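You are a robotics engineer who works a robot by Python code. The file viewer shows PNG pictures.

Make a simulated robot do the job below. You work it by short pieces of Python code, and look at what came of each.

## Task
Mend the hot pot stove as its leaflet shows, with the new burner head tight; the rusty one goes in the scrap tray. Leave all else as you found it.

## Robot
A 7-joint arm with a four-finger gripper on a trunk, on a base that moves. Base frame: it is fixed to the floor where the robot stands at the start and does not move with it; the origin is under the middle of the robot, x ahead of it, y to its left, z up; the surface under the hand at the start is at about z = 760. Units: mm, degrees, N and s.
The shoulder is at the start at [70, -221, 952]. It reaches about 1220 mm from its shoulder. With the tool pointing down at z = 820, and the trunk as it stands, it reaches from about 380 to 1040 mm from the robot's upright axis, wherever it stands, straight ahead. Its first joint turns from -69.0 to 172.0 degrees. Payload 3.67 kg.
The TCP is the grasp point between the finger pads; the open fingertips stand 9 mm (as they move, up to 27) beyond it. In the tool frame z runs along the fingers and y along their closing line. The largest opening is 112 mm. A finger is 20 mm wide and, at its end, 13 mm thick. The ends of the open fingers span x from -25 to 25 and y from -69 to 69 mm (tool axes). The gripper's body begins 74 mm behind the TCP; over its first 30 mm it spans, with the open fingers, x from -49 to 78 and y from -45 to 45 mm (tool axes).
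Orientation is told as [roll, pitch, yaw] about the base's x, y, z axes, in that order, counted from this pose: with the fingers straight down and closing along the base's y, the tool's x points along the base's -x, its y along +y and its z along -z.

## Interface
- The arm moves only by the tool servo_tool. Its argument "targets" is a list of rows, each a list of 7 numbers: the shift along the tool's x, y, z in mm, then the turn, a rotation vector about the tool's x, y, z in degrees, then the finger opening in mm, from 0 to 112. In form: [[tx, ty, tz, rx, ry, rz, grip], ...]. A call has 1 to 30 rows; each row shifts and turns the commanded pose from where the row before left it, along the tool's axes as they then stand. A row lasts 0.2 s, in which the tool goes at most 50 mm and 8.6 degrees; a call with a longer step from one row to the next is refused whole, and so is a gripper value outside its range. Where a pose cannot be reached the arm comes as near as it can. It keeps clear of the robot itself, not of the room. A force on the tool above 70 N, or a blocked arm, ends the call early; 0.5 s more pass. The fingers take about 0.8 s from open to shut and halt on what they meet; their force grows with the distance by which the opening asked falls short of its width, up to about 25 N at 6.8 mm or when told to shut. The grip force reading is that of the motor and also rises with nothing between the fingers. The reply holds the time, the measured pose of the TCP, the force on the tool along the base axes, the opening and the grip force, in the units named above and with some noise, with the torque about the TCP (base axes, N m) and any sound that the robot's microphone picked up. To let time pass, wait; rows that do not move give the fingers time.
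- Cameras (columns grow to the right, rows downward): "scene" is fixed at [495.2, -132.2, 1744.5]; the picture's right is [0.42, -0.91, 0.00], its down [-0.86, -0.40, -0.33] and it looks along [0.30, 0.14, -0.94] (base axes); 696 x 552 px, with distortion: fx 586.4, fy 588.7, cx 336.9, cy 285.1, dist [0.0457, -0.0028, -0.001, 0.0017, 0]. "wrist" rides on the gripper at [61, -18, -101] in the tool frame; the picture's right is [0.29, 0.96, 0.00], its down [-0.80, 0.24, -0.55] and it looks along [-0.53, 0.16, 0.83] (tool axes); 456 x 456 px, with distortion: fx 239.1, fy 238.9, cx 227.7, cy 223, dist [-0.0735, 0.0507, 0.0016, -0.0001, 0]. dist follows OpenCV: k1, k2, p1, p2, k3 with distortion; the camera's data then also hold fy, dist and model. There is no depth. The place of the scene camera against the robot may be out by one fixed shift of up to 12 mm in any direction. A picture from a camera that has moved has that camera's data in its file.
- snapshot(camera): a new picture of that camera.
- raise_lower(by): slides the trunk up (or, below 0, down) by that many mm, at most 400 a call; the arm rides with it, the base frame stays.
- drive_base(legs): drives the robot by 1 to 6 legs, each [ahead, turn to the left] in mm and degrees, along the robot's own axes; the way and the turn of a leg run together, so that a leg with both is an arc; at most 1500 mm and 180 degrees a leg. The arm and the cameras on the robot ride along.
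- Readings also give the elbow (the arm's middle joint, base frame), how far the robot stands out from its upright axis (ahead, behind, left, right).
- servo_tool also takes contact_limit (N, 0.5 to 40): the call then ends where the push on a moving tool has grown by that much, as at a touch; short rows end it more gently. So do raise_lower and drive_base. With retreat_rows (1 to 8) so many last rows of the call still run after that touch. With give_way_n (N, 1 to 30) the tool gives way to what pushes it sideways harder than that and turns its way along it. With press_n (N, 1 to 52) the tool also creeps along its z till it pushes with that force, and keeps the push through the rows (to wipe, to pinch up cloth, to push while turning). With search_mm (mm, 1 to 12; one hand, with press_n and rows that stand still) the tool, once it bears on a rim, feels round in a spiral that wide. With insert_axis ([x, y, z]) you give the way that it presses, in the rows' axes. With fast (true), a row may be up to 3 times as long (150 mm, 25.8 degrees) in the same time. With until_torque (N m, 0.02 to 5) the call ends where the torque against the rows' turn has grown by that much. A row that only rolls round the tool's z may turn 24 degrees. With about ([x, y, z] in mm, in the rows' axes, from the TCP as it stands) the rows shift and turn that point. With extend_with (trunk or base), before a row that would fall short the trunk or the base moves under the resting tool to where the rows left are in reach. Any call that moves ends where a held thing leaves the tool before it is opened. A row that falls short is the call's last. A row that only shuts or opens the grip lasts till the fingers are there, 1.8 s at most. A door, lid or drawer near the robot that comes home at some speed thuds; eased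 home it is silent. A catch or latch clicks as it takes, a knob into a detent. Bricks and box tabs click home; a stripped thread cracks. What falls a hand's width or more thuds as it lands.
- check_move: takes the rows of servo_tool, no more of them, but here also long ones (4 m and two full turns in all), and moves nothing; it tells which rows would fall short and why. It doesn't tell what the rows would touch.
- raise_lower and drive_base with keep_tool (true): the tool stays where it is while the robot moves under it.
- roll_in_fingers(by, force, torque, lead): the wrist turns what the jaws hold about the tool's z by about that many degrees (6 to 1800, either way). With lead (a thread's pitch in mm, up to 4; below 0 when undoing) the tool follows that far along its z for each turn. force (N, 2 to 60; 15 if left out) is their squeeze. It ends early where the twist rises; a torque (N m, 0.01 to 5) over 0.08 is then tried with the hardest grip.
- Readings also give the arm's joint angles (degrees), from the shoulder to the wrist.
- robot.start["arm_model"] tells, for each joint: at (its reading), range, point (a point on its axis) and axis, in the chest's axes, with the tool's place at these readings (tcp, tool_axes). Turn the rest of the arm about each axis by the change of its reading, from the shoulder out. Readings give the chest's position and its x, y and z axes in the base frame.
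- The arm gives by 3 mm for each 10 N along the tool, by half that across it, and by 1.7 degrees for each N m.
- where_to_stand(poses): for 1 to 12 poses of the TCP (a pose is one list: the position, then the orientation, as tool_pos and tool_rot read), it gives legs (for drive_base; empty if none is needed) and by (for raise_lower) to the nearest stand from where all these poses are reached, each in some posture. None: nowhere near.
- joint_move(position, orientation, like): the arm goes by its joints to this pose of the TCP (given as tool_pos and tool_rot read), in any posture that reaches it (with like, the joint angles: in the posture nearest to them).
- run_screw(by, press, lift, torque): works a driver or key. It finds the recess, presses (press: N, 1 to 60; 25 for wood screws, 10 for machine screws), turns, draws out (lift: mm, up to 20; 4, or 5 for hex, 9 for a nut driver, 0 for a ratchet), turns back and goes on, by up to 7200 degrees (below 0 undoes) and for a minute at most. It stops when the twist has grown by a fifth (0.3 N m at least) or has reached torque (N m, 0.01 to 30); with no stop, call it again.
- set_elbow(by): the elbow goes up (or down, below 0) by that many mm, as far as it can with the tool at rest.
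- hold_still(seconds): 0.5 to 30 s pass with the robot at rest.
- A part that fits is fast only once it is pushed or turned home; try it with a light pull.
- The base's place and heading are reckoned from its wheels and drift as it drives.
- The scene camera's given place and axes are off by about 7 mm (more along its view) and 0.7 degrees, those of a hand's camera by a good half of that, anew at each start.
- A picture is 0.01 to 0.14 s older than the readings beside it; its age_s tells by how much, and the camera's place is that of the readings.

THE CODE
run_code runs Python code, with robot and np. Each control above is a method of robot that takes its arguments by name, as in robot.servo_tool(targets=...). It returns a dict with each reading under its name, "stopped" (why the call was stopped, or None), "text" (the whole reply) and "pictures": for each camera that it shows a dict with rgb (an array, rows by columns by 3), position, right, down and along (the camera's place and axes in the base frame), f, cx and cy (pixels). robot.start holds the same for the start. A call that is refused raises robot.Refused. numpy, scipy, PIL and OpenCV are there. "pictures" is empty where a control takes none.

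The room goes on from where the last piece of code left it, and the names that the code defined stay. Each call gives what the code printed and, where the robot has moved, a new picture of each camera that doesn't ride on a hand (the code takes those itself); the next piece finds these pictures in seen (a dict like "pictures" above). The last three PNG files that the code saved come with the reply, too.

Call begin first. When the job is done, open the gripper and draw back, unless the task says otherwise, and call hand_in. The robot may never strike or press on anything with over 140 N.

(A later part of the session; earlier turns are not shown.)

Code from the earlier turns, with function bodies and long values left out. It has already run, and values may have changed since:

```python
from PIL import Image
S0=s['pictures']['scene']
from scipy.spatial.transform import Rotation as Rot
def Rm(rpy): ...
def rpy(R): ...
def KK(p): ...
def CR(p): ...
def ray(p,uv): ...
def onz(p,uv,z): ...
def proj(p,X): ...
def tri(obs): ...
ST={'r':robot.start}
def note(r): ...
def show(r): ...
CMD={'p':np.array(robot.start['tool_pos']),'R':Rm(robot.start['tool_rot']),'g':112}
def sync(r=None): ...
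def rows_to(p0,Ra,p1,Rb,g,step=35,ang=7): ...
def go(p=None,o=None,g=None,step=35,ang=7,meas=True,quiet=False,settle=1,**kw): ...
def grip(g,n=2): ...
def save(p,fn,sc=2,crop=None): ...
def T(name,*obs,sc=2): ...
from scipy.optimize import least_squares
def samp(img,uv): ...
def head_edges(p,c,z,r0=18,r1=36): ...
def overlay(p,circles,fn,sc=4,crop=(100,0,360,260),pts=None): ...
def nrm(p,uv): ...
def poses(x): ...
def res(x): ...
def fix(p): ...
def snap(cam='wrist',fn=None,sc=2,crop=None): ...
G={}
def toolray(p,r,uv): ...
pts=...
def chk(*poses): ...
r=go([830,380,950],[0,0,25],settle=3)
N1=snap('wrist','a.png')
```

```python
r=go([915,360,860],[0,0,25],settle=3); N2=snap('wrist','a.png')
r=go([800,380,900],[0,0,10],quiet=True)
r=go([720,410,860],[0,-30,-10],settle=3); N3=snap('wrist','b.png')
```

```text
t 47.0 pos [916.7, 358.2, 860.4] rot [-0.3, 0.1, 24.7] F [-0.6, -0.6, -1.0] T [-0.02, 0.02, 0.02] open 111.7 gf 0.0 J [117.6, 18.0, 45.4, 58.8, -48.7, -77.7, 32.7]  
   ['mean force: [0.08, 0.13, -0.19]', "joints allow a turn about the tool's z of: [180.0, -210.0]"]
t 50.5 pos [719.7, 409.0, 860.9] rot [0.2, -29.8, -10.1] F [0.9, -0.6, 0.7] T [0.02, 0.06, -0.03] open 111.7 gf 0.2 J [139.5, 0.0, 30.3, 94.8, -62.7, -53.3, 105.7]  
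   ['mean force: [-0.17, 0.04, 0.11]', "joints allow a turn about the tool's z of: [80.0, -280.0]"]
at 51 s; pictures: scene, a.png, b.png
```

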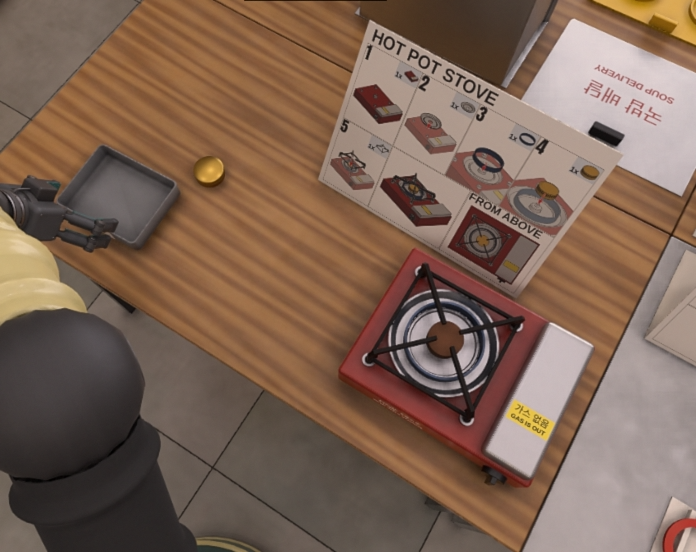

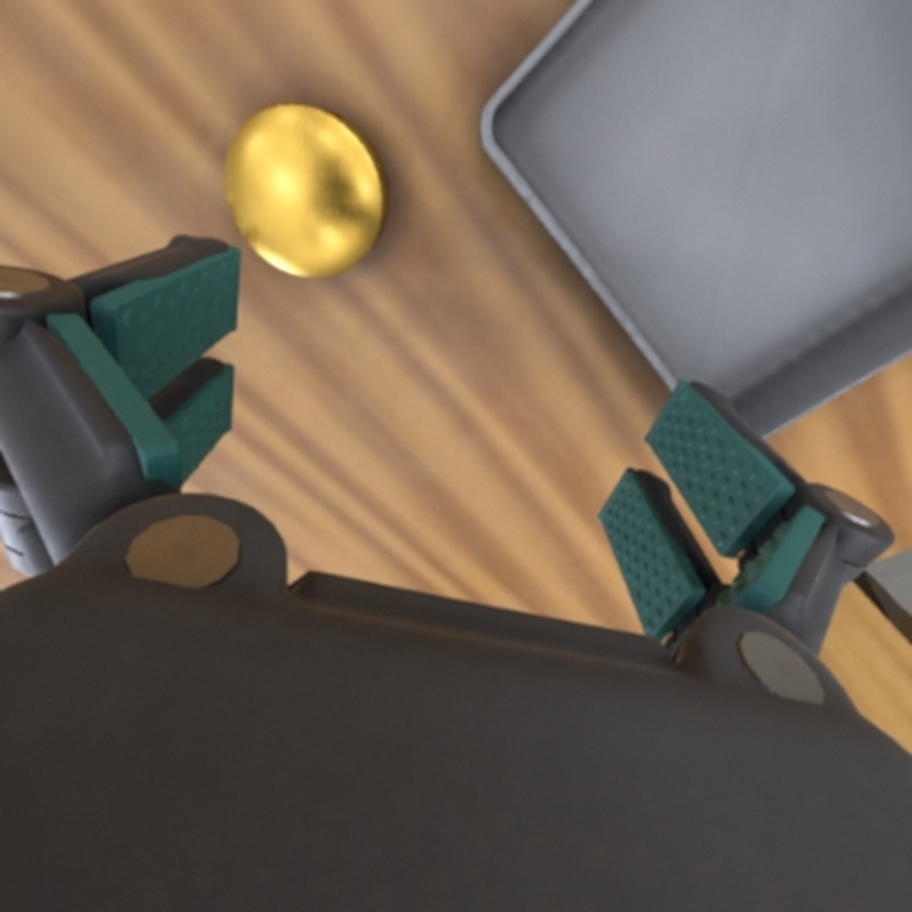

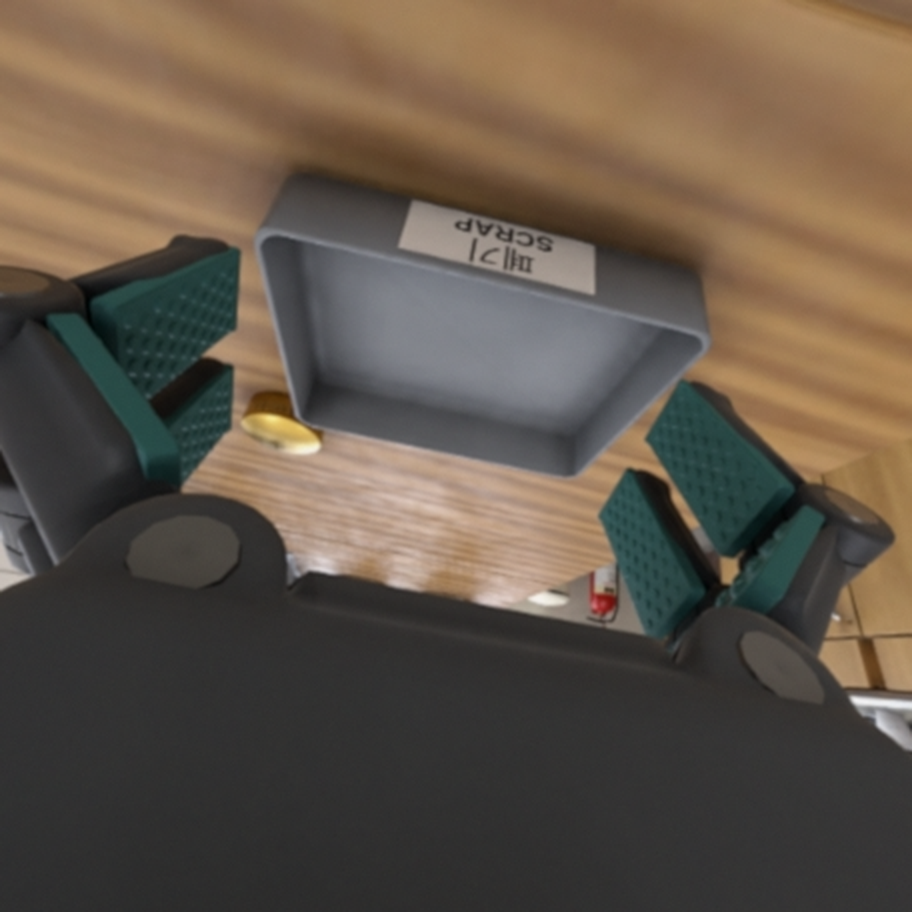

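```python
print(onz(S0,(188,151),780),onz(seen['scene'],(209,168),780))
for n,p,uv in (('N1',N1,(296,353)),('N2',N2,(305,190)),('N3',N3,(281,433))): print(n,onz(p,(np.array(uv)+.5)/2-.5,780))
NH=T('new',(N1,(296,353)),(N2,(305,190)),(N3,(281,433)))
t1=T('t1',(N1,(334,244)),(N2,(487,125)),(N3,(300,420)))
t2=T('t2',(N1,(527,434)),(N3,(574,475)))
t3=T('t3',(N1,(712,298)),(N3,(707,340)))
t4=T('t4',(N1,(535,18)),(N3,(259,237)))
TC=(t1+t2+t3+t4)/4; print(TC)
r=note(robot.hold_still(seconds=2)); show(r)
S1=snap('scene')
im=np.hstack([S0['rgb'][100:280,40:280],S1['rgb'][100:280,40:280]]); Image.fromarray(im).resize((1440,540),Image.LANCZOS).save('a.png')
d=np.abs(S0['rgb'].astype(int)-S1['rgb']).sum(2); Image.fromarray(np.clip(d*2,0,255).astype(np.uint8)).save('b.png')
```

```text
[920.2 375.2 780. ] [905.5 322.3 780. ]
N1 [931.6 341.5 780. ]
N2 [914.6 289.2 780. ]
N3 [909.9 292.6 780. ]
new [911.3 309.7 792.7] [array([-17.8, -26. ]), array([23. , 19.4]), array([ 9.6, 10.6])]
t1 [858.5 323.  794.6] [array([-0.7, -0.5]), array([-0.2, -1.7]), array([1.4, 0.4])]
t2 [873.2 484.8 792.8] [array([0.5, 0.6]), array([-0.7, -0.5])]
t3 [742.  495.1 795.1] [array([0.5, 0.4]), array([-0.9, -0.5])]
t4 [728.1 335.6 796.7] [array([-0.1, -0.4]), array([0.4, 0.2])]
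[800.5 409.6 794.8]
t 52.5 pos [720.5, 408.8, 860.6] rot [0.3, -29.8, -10.7] F [-0.5, -0.4, 0.3] T [0.03, -0.02, -0.02] open 111.7 gf 0.2 J [139.5, -0.1, 30.2, 94.8, -62.5, -53.4, 106.0]  
   ['mean force: [0.06, -0.08, 0.25]']
at 53 s; pictures: scene, a.png, b.png
```

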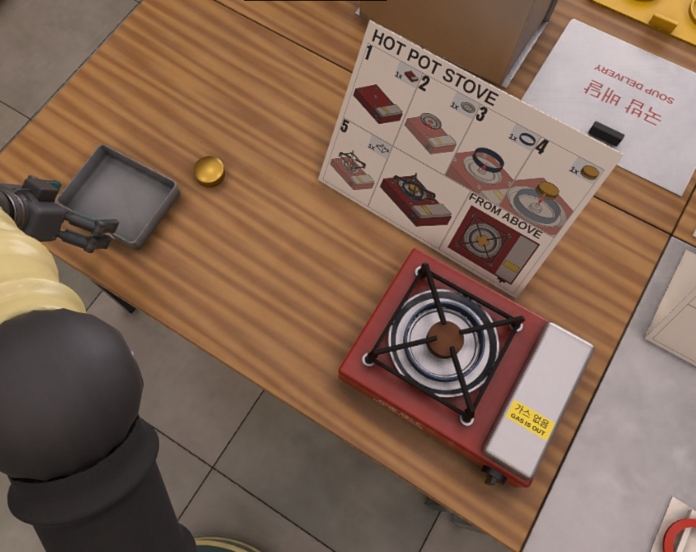

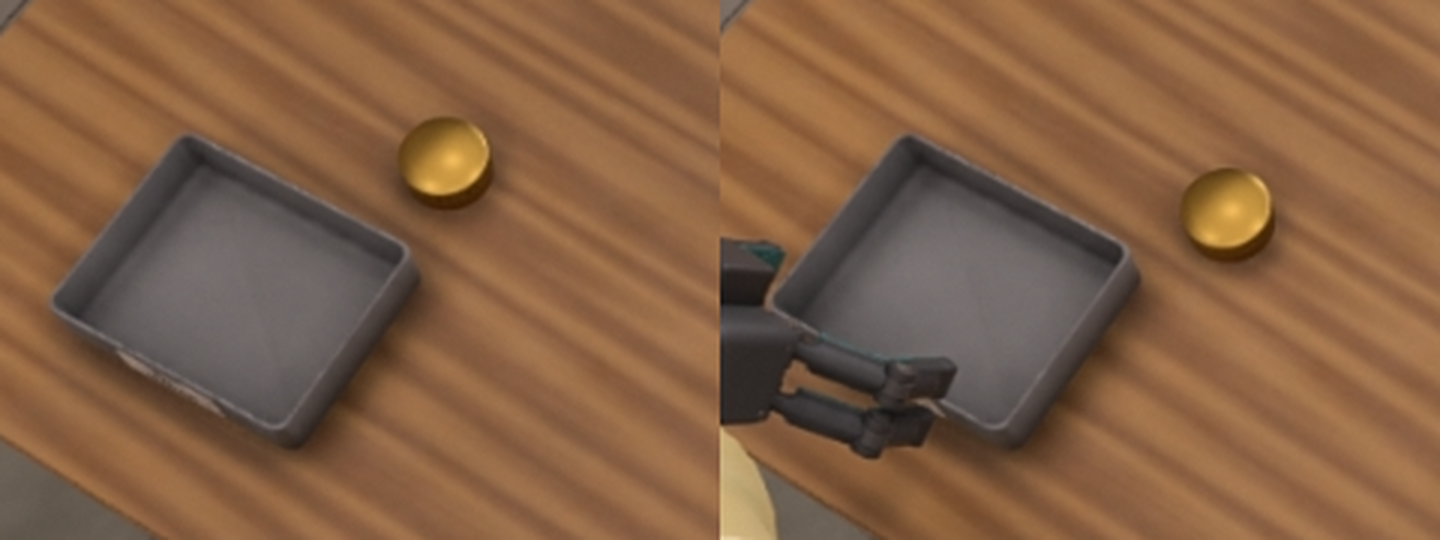

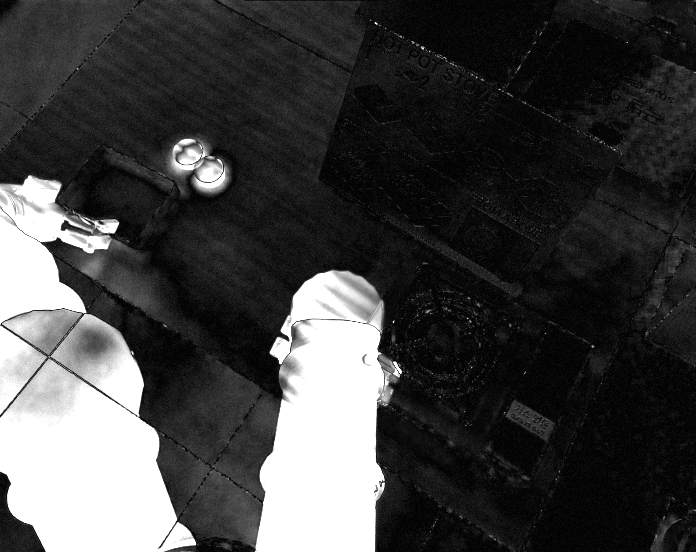

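```python
r=go([740,330,980],[0,0,0],quiet=True)
r=go([762,-220,950],[0,0,-7],settle=3)
def fit_head(p,c,z,R=None):
    c=np.array(c[:2],float)
    for it in range(3):
        E=head_edges(p,c,z); P=np.array([onz(p,uv,z) for a,uv in E])
        cd=p['position'][:2]-c; cd/=np.linalg.norm(cd); m=((P[:,:2]-c)@cd)<10
        f=least_squares(lambda x:np.hypot(P[m,0]-x[0],P[m,1]-x[1])-x[2],[*c,28],loss='soft_l1',f_scale=.3); c=f.x[:2]
    print('head',m.sum(),np.round(f.x,2).tolist(),np.std(f.fun).round(2)); return f.x
P1=snap('wrist','a.png')
```

```text
t 59.9 pos [764.9, -218.6, 951.2] rot [-0.1, 0.2, -6.8] F [-0.8, -0.2, 0.2] T [-0.03, -0.01, 0.01] open 111.7 gf 0.0 J [157.1, 87.4, 46.8, 110.5, -78.7, -111.5, 62.9]  
   ['mean force: [0.14, -0.27, 0.09]', "joints allow a turn about the tool's z of: [100.0, -230.0]"]
at 60 s; pictures: scene, a.png
```

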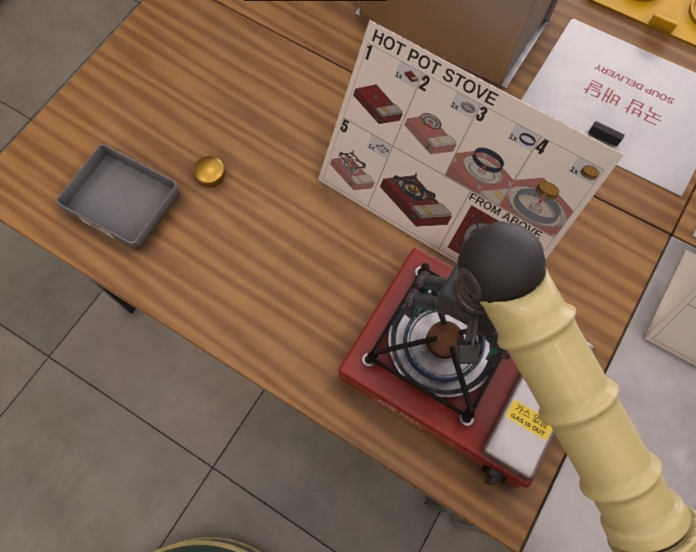

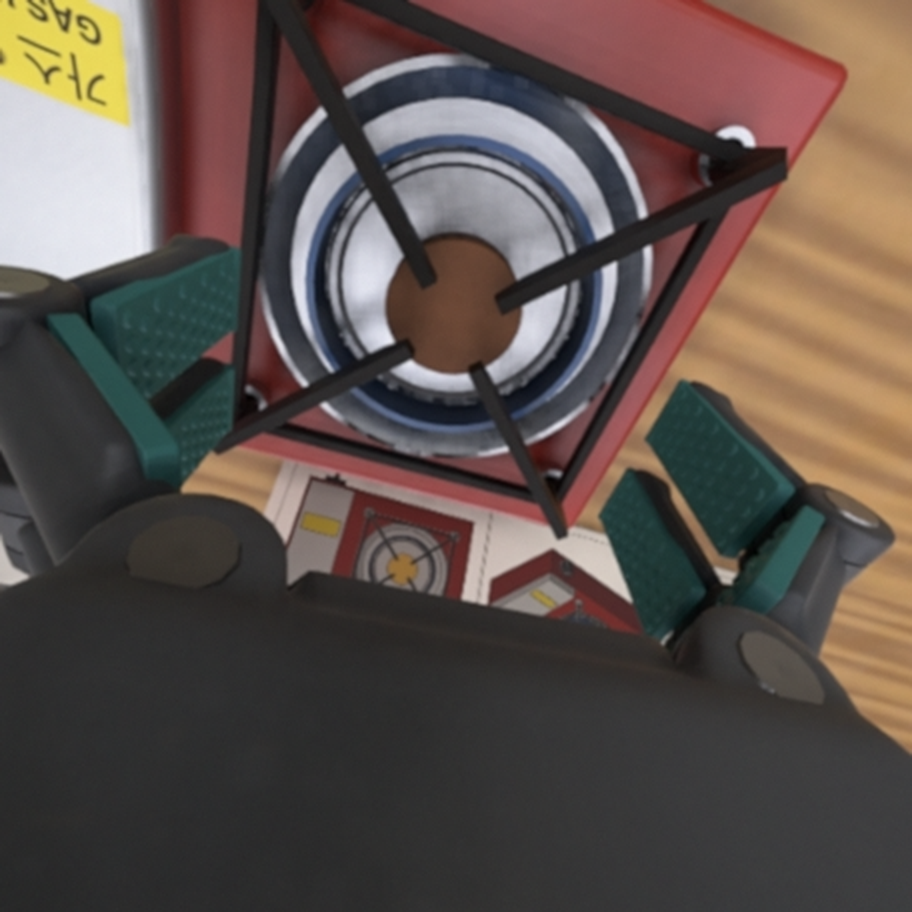

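```python
print(r['elbow'],r['chest position'])
r=note(robot.set_elbow(by=250)); show(r); print(r['elbow'])
def avgpose(n=6):
    rs=[robot.hold_still(seconds=0.5) for i in range(n)]
    p=np.mean([q['tool_pos'] for q in rs],0); o=np.mean([q['tool_rot'] for q in rs],0); F=np.mean([q['contact_force'] for q in rs],0)
    q=dict(rs[-1]); q['tool_pos']=p.round(2).tolist(); q['tool_rot']=o.round(2).tolist(); q['contact_force']=F.round(2).tolist(); q['torque']=np.mean([q_['torque'] for q_ in rs],0).round(3).tolist(); ST['r']=q
    return q
def snapn(n=6,fn=None,sc=2,crop=None):
    ps=[snap() for i in range(n)]; q=dict(ps[-1])
    for k in ('position','right','down','along'): q[k]=np.mean([p[k] for p in ps],0)
    q['rgb']=np.mean([p['rgb'] for p in ps],0).round().astype(np.uint8)
    print('pos sd',np.std([p['position'] for p in ps],0).round(2).tolist())
    if fn: save(q,fn,sc,crop)
    return q
show(avgpose())
P1=snapn(6,'a.png'); fit_head(P1,(764,-218),863.5)
```

```text
[488.5, -567.5, 991.1] [0.3, -0.4, 955.1]
t 60.9 pos [765.1, -222.2, 949.3] rot [0.0, 0.2, -6.8] F [0.2, 0.1, 0.4] T [-0.01, 0.01, 0.0] open 111.7 gf 0.0 J [157.1, 87.6, 46.8, 110.6, -78.8, -111.6, 62.9]  
   ['out of reach, approached as far as the arm can: row 1']
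[489.2, -569.2, 990.3]
t 64.0 pos [765.2, -222.3, 949.2] rot [0.0, 0.2, -6.8] F [0.43, 0.32, -0.07] T [0.013, -0.003, -0.015] open 111.7 gf 0.0 J [157.1, 87.6, 46.8, 110.6, -78.8, -111.6, 62.9]  
   ['mean force: [-0.04, 0.3, -0.11]']
pos sd [0.0, 0.0, 0.0]
head 43 [763.61, -220.15, 28.32] 0.29
at 64 s; pictures: scene, a.png
```

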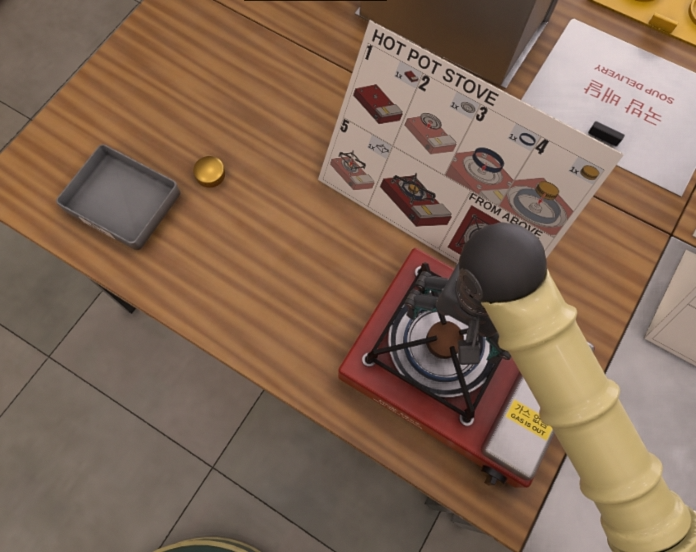

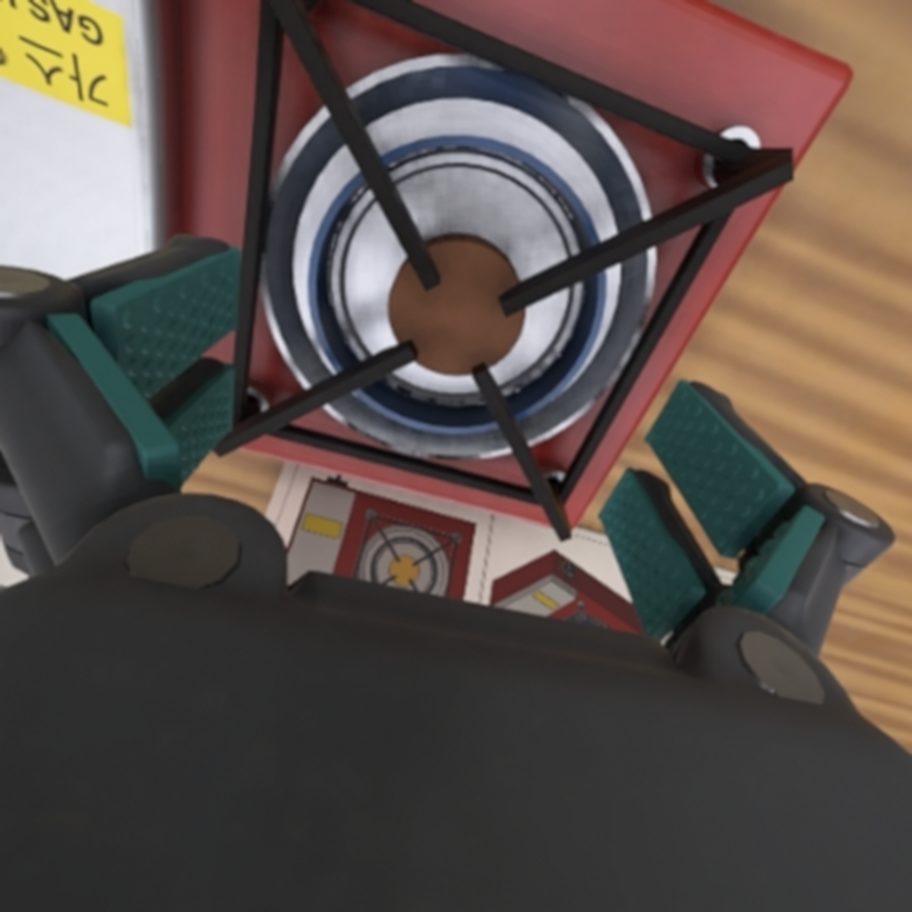

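```python
AM=robot.start['arm_model']
def fk(q,chp,cha):
    Tm=np.eye(4); pts=[]
    for i in range(7):
        a=np.array(AM['axis'][i]); p=np.array(AM['point'][i]); pts.append((Tm@np.r_[p,1])[:3])
        R=Rot.from_rotvec(a/np.linalg.norm(a)*(q[i]-AM['at'][i]),degrees=True).as_matrix(); A=np.eye(4); A[:3,:3]=R; A[:3,3]=p-R@p; Tm=Tm@A
    C=np.array(cha).T
    return C@(Tm@np.r_[AM['tcp'],1])[:3]+chp, C@Tm[:3,:3]@np.array(AM['tool_axes']).T, [C@x+chp for x in pts]
r=ST['r']; print(fk(r['joint angles'],np.array(r['chest position']),r['chest axes'])[0])
def ik(P,j2,dz,q0):
    chp=np.array(r['chest position'])+[0,0,dz]
    def e(q):
        p,R,_=fk(q,chp,r['chest axes']); return np.r_[p-P[:3],Rot.from_matrix(R.T@Rm(P[3:])).as_rotvec(degrees=True)*5,(q[1]-j2)*5]
    s=least_squares(e,q0); return s.x,s.cost,fk(s.x,chp,r['chest axes'])[2][3]
for dz in (0,100,200):
    for j2 in (30,45,60,75,88):
        q,c,el=ik([764,-220,870,0,0,-7],j2,dz,np.array([160,j2,10,105,-40,-70,40.])); print(dz,j2,q,round(c,2),el)
    q,c,el=ik([914,290,790,0,0,0],15,dz,np.array([120,15,30,60,-40,-70,40.])); print(' new',q,round(c,2),el)
    q,c,el=ik([800,410,790,0,0,0],15,dz,np.array([120,15,30,60,-40,-70,40.])); print(' tray',q,round(c,2),el)
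```

```text
[ 763.9 -221.2  950. ]
0 30 [171.9  30.  -26.6 114.  -30.7 -48.2  27.4] 0.0 [ 402.4 -334.4 1388. ]
0 45 [179.9  45.  -19.5 114.  -50.5 -59.7  43.8] 0.0 [ 405.9 -452.6 1313.8]
0 60 [187.3  60.  -13.9 114.  -64.2 -73.8  53.6] 0.0 [ 420.4 -535.8 1209.6]
0 75 [195.6  75.  -10.4 114.  -74.5 -89.3  59.5] 0.0 [ 443.7 -579.3 1087.9]
0 88 [ 235.    88.   -39.7  114.   -82.6 -103.5   62.4] 0.0 [ 469.6 -582.6  974.8]
 new [124.6  15.   21.8  70.1 -30.3 -61.3  48.5] 0.0 [ 610.9  -24.3 1214.2]
 tray [119.4  15.   43.2  74.5 -48.8 -66.4  70.3] 0.0 [ 622.6   -4.  1181.6]
100 30 [161.5  30.  -28.2 116.1 -27.5 -35.5  24.3] 0.0 [ 467.6 -294.7 1463.4]
100 45 [170.2  45.  -21.8 116.1 -52.9 -47.1  44.9] 0.0 [ 456.6 -422.1 1402. ]
100 60 [179.   60.  -17.5 116.1 -68.3 -62.   55.1] 0.0 [ 451.5 -517.8 1304.6]
100 75 [191.4  75.  -18.  116.1 -79.3 -78.2  60.1] 0.0 [ 452.3 -575.3 1182.9]
100 88 [274.6  87.2 -90.  115.8 -88.2 -94.5  62. ] 12.89 [ 461.8 -588.2 1055.5]
 new [118.   15.   21.7  70.2 -32.6 -54.8  49.7] 0.0 [ 633.7  -10.1 1262.6]
 tray [112.6  15.   43.1  74.6 -53.7 -60.9  72.5] 0.0 [ 642.7    8.6 1225.7]
200 30 [148.9  30.  -27.9 115.8 -19.7 -23.9  17.6] 0.0 [ 539.6 -249.6 1516.4]
200 45 [157.5  45.  -21.5 115.8 -54.9 -34.9  46.5] 0.0 [ 519.4 -382.7 1472.9]
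200 60 [166.1  60.  -17.  115.8 -72.6 -50.3  57.6] 0.0 [ 498.1 -488.5 1389.7]
200 75 [177.9  75.  -16.8 115.8 -84.  -66.7  61.5] 0.0 [ 477.7 -559.3 1277.7]
200 88 [262.3  87.4 -90.  115.6 -93.1 -83.1  62.1] 7.32 [ 463.3 -587.2 1152.9]
 new [110.2  15.   22.8  67.8 -35.7 -50.   50.9] 0.0 [ 653.8    3.2 1297.5]
 tray [104.3  15.   44.7  72.3 -59.9 -57.3  74.5] 0.0 [ 659.    19.6 1255.3]
at 64 s; pictures: none, as the robot has not moved
```

```python
r=note(robot.raise_lower(by=180)); show(r)
q,c,el=ik([764,-220,1020,0,0,-7],40,0,np.array([160,40,-10,105,-40,-50,40.])); print(q,c,el)
r=note(robot.joint_move(position=[764,-220,1020],orientation=[0,0,-7.6],like=q.round(1).tolist())); show(r); print(r['elbow'])
r=go([764,-220,940],[0,0,-7.6],g=76,settle=3); print(r['elbow'])
P1=snap('wrist','a.png'); fit_head(P1,(764,-220),863.5)
```

```text
t 66.8 pos [764.3, -220.9, 1127.9] rot [0.0, 0.3, -6.8] F [0.4, 0.1, -0.1] T [-0.03, -0.05, -0.01] open 111.7 gf 0.0 J [156.7, 87.5, 47.4, 110.4, -78.6, -111.7, 62.9]  
[175.2  40.  -22.5 115.  -45.3 -52.1  39.5] 3.111295585670483e-22 [ 417.2 -409.8 1516.2]
t 71.4 pos [765.0, -219.2, 1019.7] rot [-0.1, 0.4, -7.6] F [-0.8, 0.0, -0.7] T [-0.01, -0.01, 0.03] open 111.7 gf 0.0 J [169.1, 30.0, -27.2, 114.7, -29.8, -44.8, 26.9]  
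[420.9, -320.5, 1561.9]
t 72.8 pos [764.4, -221.1, 941.2] rot [0.1, -0.5, -7.5] F [0.5, -1.0, -0.2] T [-0.02, 0.0, -0.03] open 75.3 gf 0.0 J [160.8, 29.9, -28.4, 116.6, -27.5, -33.8, 24.7]  
   ['mean force: [-0.05, -0.24, -0.8]', "joints allow a turn about the tool's z of: [230.0, -210.0]"]
[471.5, -291.7, 1540.1]
head 40 [763.15, -220.67, 28.18] 0.11
at 73 s; pictures: scene, a.png
```

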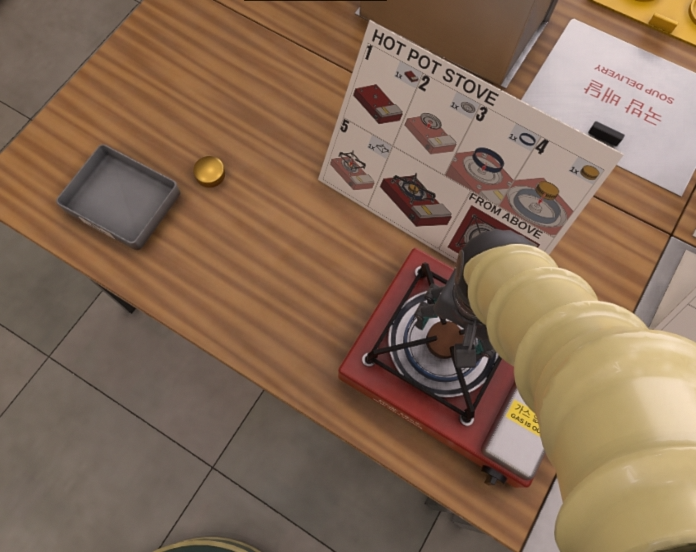

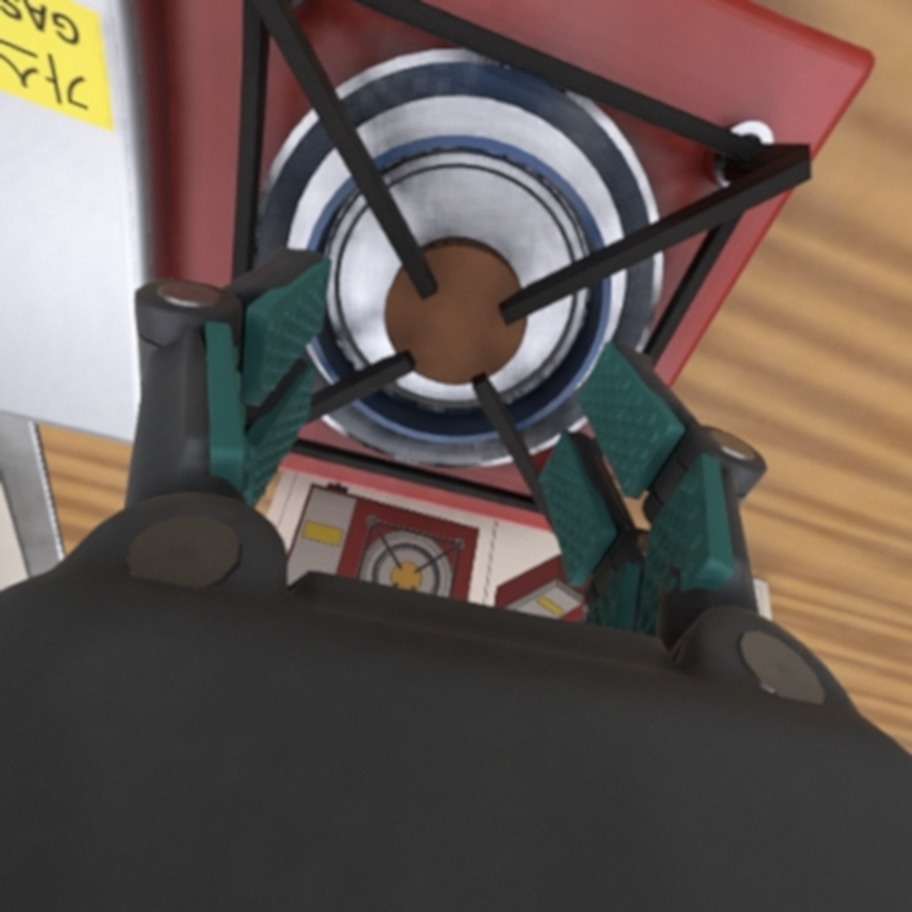

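```python
HC=np.array([763.3,-220.5]); YG=-7.6
def fine(p,o,tol=0.5,n=3,**kw):
    for i in range(3):
        q=avgpose(n); e=np.array(p)-q['tool_pos']; eo=np.array(o)-q['tool_rot']
        if np.abs(e).max()<tol and np.abs(eo).max()<0.25: break
        go(p,o,quiet=True,**kw)
    else: q=avgpose(n)
    print('fine',q['tool_pos'],q['tool_rot'],q['contact_force'],q['torque']); return q
r=go([*HC,915],[0,0,YG],quiet=True); fine([*HC,915],[0,0,YG])
r=go([*HC,890],[0,0,YG],step=5,contact_limit=4,settle=2)
fine([*HC,890],[0,0,YG],contact_limit=4)
P2=snap('wrist','a.png')
```

```text
fine [763.7, -221.8, 915.9] [-0.13, 0.1, -7.5] [-0.2, 0.13, 0.03] [0.0, 0.02, -0.003]
t 84.4 pos [764.5, -220.6, 888.9] rot [0.1, -0.3, -7.5] F [0.6, -1.2, -0.3] T [0.01, 0.02, -0.01] open 75.3 gf 0.0 J [155.2, 31.5, -27.7, 116.4, -27.7, -28.7, 24.9]  
   ['mean force: [0.3, -0.08, 0.23]', "joints allow a turn about the tool's z of: [230.0, -220.0]"]
fine [762.1, -221.03, 889.1] [0.2, -0.3, -7.5] [-0.27, 0.23, -0.13] [-0.003, 0.007, 0.023]
at 93 s; pictures: scene, a.png
```

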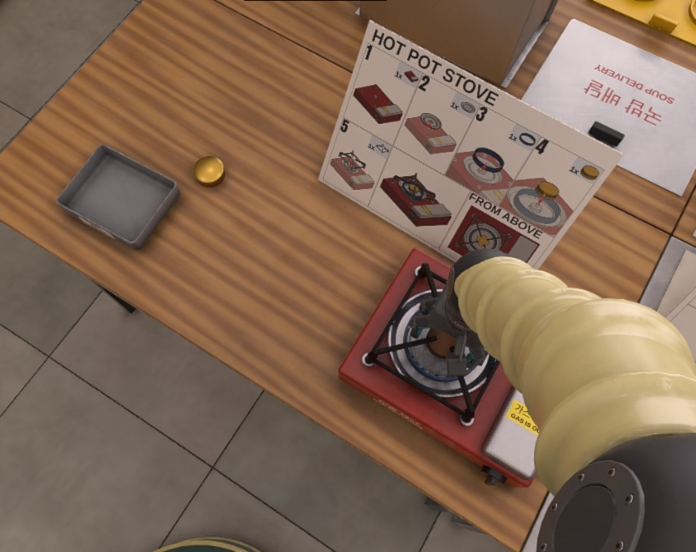

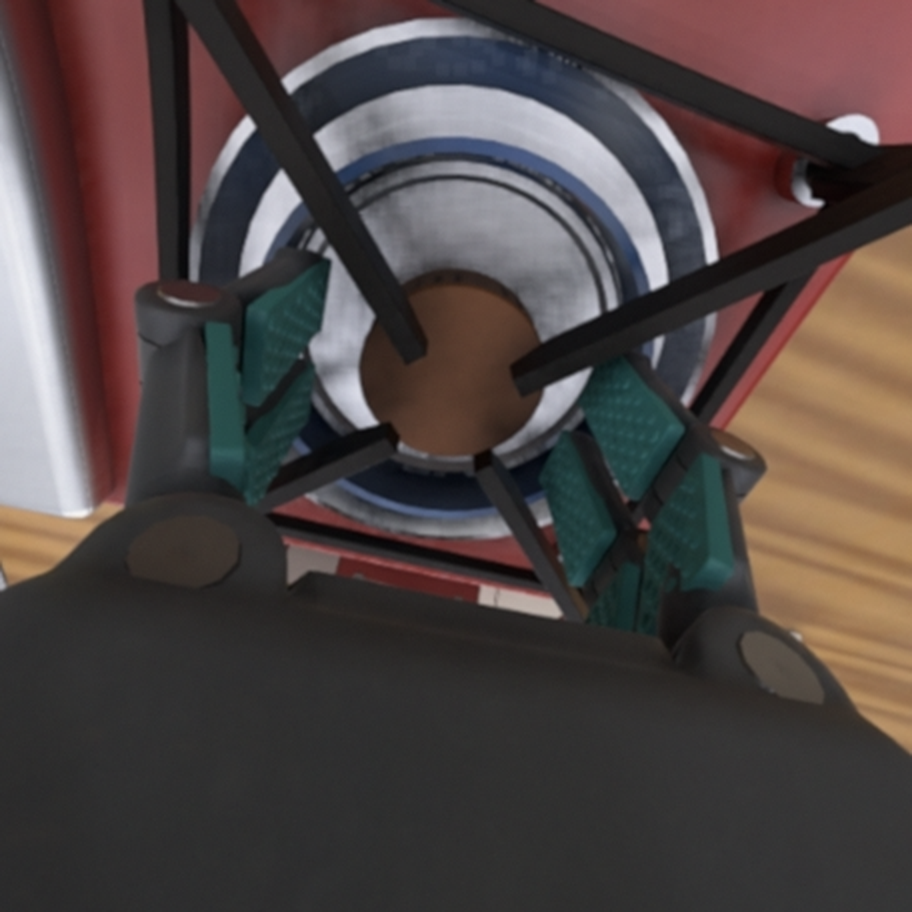

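```python
r=grip(64,2); r=grip(54,3); r=grip(44,3)
q=avgpose(3); show(q); GRASP_G=q
P3=snap('wrist','a.png')
```

```text
t 93.3 pos [762.5, -220.8, 889.0] rot [0.2, -0.2, -7.5] F [0.3, -0.3, 0.2] T [-0.04, 0.0, -0.04] open 63.4 gf 0.0 J [155.3, 31.5, -27.7, 116.5, -27.6, -28.7, 24.8]  
   ['mean force: [0.09, -0.2, 0.42]', "joints allow a turn about the tool's z of: [230.0, -220.0]"]
t 94.3 pos [763.7, -219.0, 889.6] rot [0.4, -0.2, -7.8] F [2.3, 3.2, 0.8] T [0.12, 0.13, -0.25] open 58.1 gf 14.4 J [155.3, 31.5, -27.7, 116.5, -27.4, -28.8, 25.0]  
   ['mean force: [0.46, 2.13, 0.8]', "joints allow a turn about the tool's z of: [230.0, -220.0]"]
t 95.3 pos [763.5, -219.1, 889.6] rot [0.3, -0.1, -7.9] F [-0.7, -0.7, 4.8] T [0.02, 0.21, -0.25] open 58.1 gf 23.8 J [155.3, 31.5, -27.7, 116.5, -27.4, -28.9, 25.0]  
   ['mean force: [1.17, 2.52, 1.22]', "joints allow a turn about the tool's z of: [230.0, -220.0]"]
t 96.8 pos [763.63, -218.87, 889.5] rot [0.23, -0.07, -7.87] F [0.2, 0.73, -0.1] T [0.327, -0.173, -0.293] open 58.1 gf 24.0 J [155.3, 31.5, -27.7, 116.5, -27.3, -28.9, 24.9]  
   ['mean force: [0.83, 2.29, 1.74]']
at 97 s; pictures: scene, a.png
```

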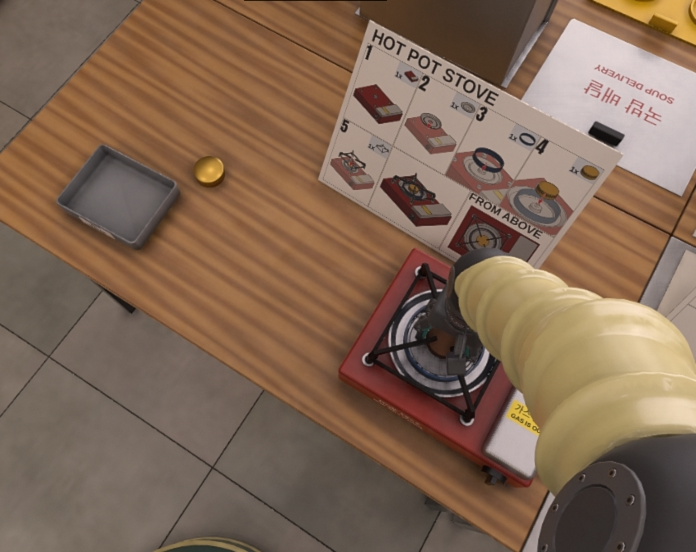

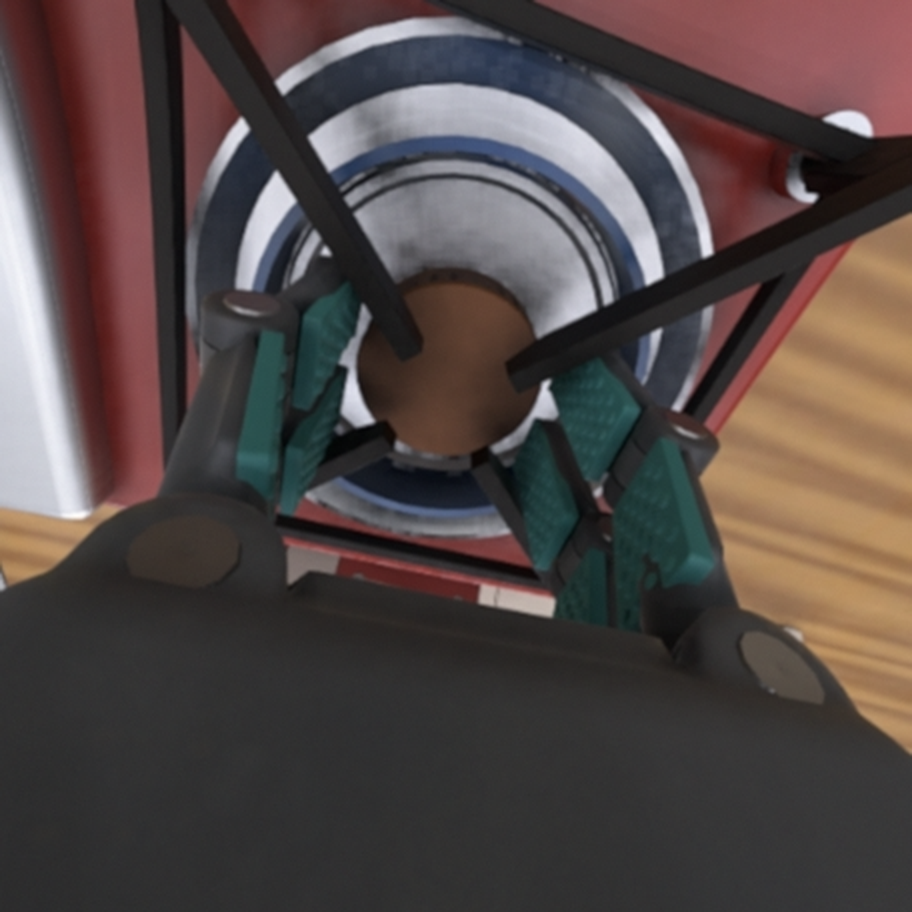

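```python
r=go([763.6,-219,905],[0,0,-7.9],step=4,contact_limit=12,settle=3)
P4=snap('wrist','a.png')
if not r['stopped']:
    r=go([763.6,-219,960],[0,0,-7.9],step=12,settle=4)
    P5=snap('wrist','b.png')
```

```text
t 98.6 pos [763.8, -219.9, 905.7] rot [0.3, -0.2, -7.3] F [0.0, 0.6, -5.3] T [0.01, 0.01, 0.01] open 58.1 gf 24.3 J [157.0, 31.0, -27.9, 116.4, -27.1, -30.4, 24.2]  
   ['mean force: [-0.01, -0.1, -5.72]', "joints allow a turn about the tool's z of: [230.0, -220.0]"]
t 100.8 pos [762.8, -219.2, 960.2] rot [-0.3, 0.1, -8.3] F [0.0, -0.4, -5.4] T [0.03, 0.0, 0.03] open 58.1 gf 23.8 J [162.1, 29.0, -28.3, 116.1, -26.5, -36.5, 25.0]  
   ['mean force: [0.02, 0.04, -5.27]', "joints allow a turn about the tool's z of: [220.0, -210.0]"]
at 101 s; pictures: scene, a.png, b.png
```

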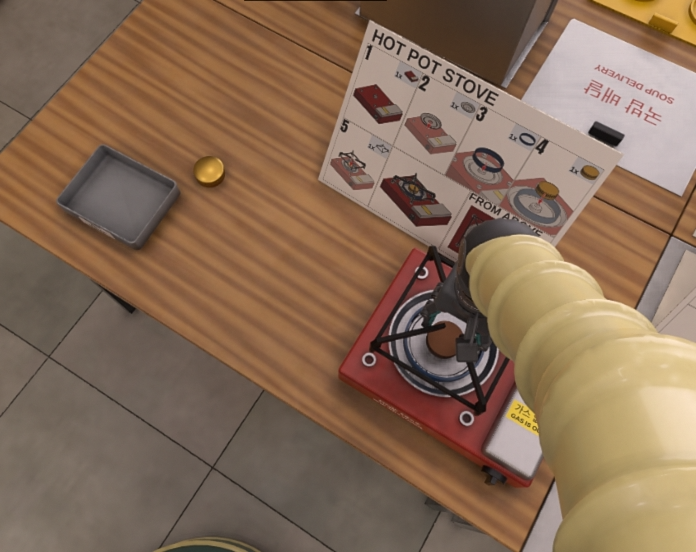

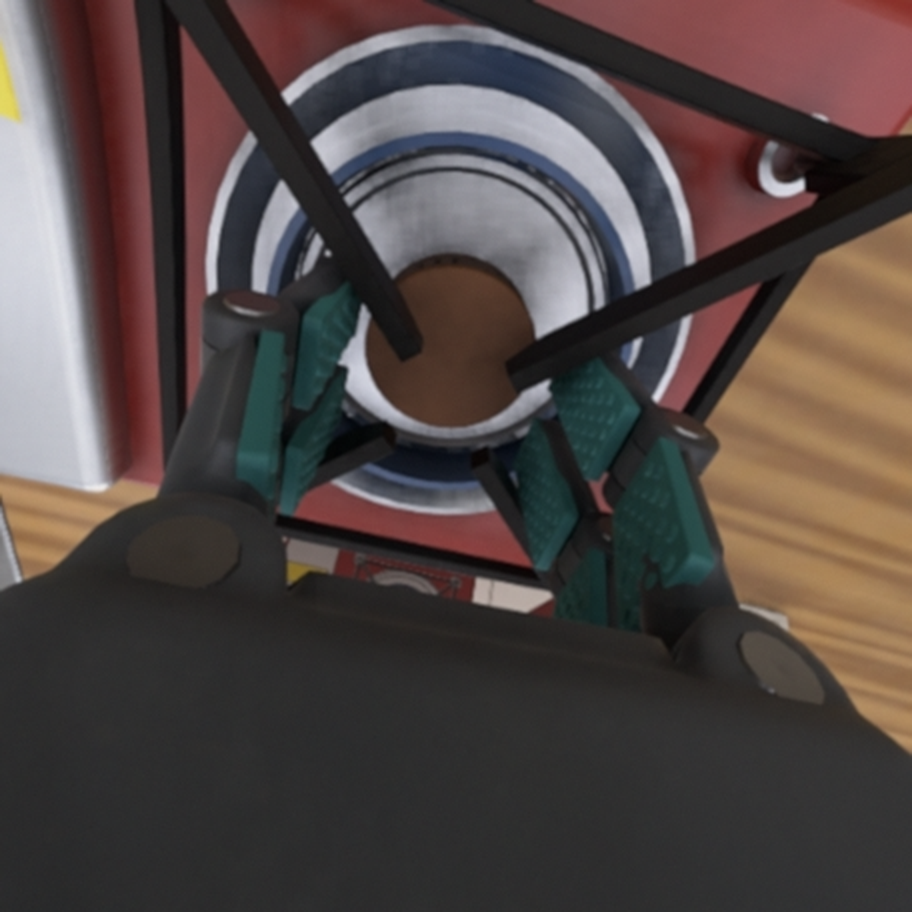

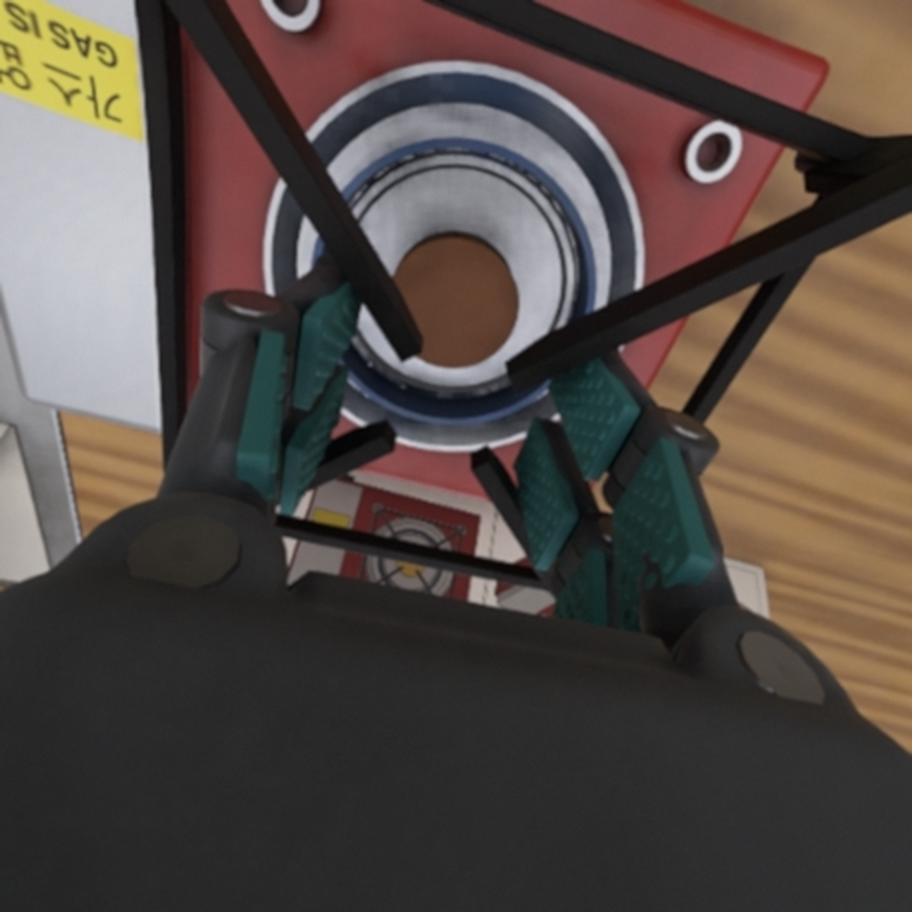

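```python
GP=np.array([795.,85.])
r=go([*GP,960],[0,0,YG],step=25,settle=2); print(r['elbow'])
P=snap('wrist','a.png')
r=go([*GP,850],[0,0,YG],step=20,settle=2)
r=go([*GP,812],[0,0,YG],step=2.5,contact_limit=4,settle=0)
show(avgpose(2))
P=snap('wrist','b.png')
```

```text
t 104.4 pos [794.6, 84.3, 959.9] rot [0.1, 0.2, -7.6] F [0.7, 0.1, -5.2] T [0.03, -0.01, 0.0] open 58.1 gf 23.9 J [145.5, 13.5, -3.2, 105.8, -14.5, -39.4, 40.3]  
   ['mean force: [-0.08, 0.15, -5.57]', "joints allow a turn about the tool's z of: [160.0, -250.0]"]
[509.4, -90.3, 1530.1]
t 107.2 pos [795.0, 83.9, 850.0] rot [-0.3, -0.1, -7.4] F [-0.2, 0.4, -5.8] T [0.01, 0.02, 0.0] open 58.1 gf 24.2 J [135.6, 13.1, -3.4, 105.4, -14.6, -30.0, 40.6]  
   ['mean force: [0.05, -0.02, -6.03]', "joints allow a turn about the tool's z of: [190.0, -250.0]"]
t 110.9 pos [796.3, 87.3, 818.9] rot [0.3, 0.0, -7.6] F [0.3, 0.7, -5.1] T [-0.03, -0.03, -0.01] open 58.1 gf 23.7 J [132.6, 13.8, -2.6, 104.7, -15.7, -27.5, 41.6] STOP stopped in row 16: the force on the tool changed by as much as was asked; the commanded pose now lies on the row's line, as far along as the tool got
   ["joints allow a turn about the tool's z of: [190.0, -250.0]", "stopped in row 16: the force on the tool changed by as much as was asked; the commanded pose now lies on the row's line, as far along as the tool got"]
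t 111.9 pos [796.4, 87.2, 818.9] rot [0.3, 0.1, -7.35] F [0.3, 0.5, -5.05] T [0.01, -0.01, -0.015] open 58.1 gf 24.0 J [132.6, 13.9, -2.5, 104.8, -15.8, -27.4, 41.5]  
   ['mean force: [-0.15, 0.38, -4.01]']
at 112 s; pictures: scene, a.png, b.png
```

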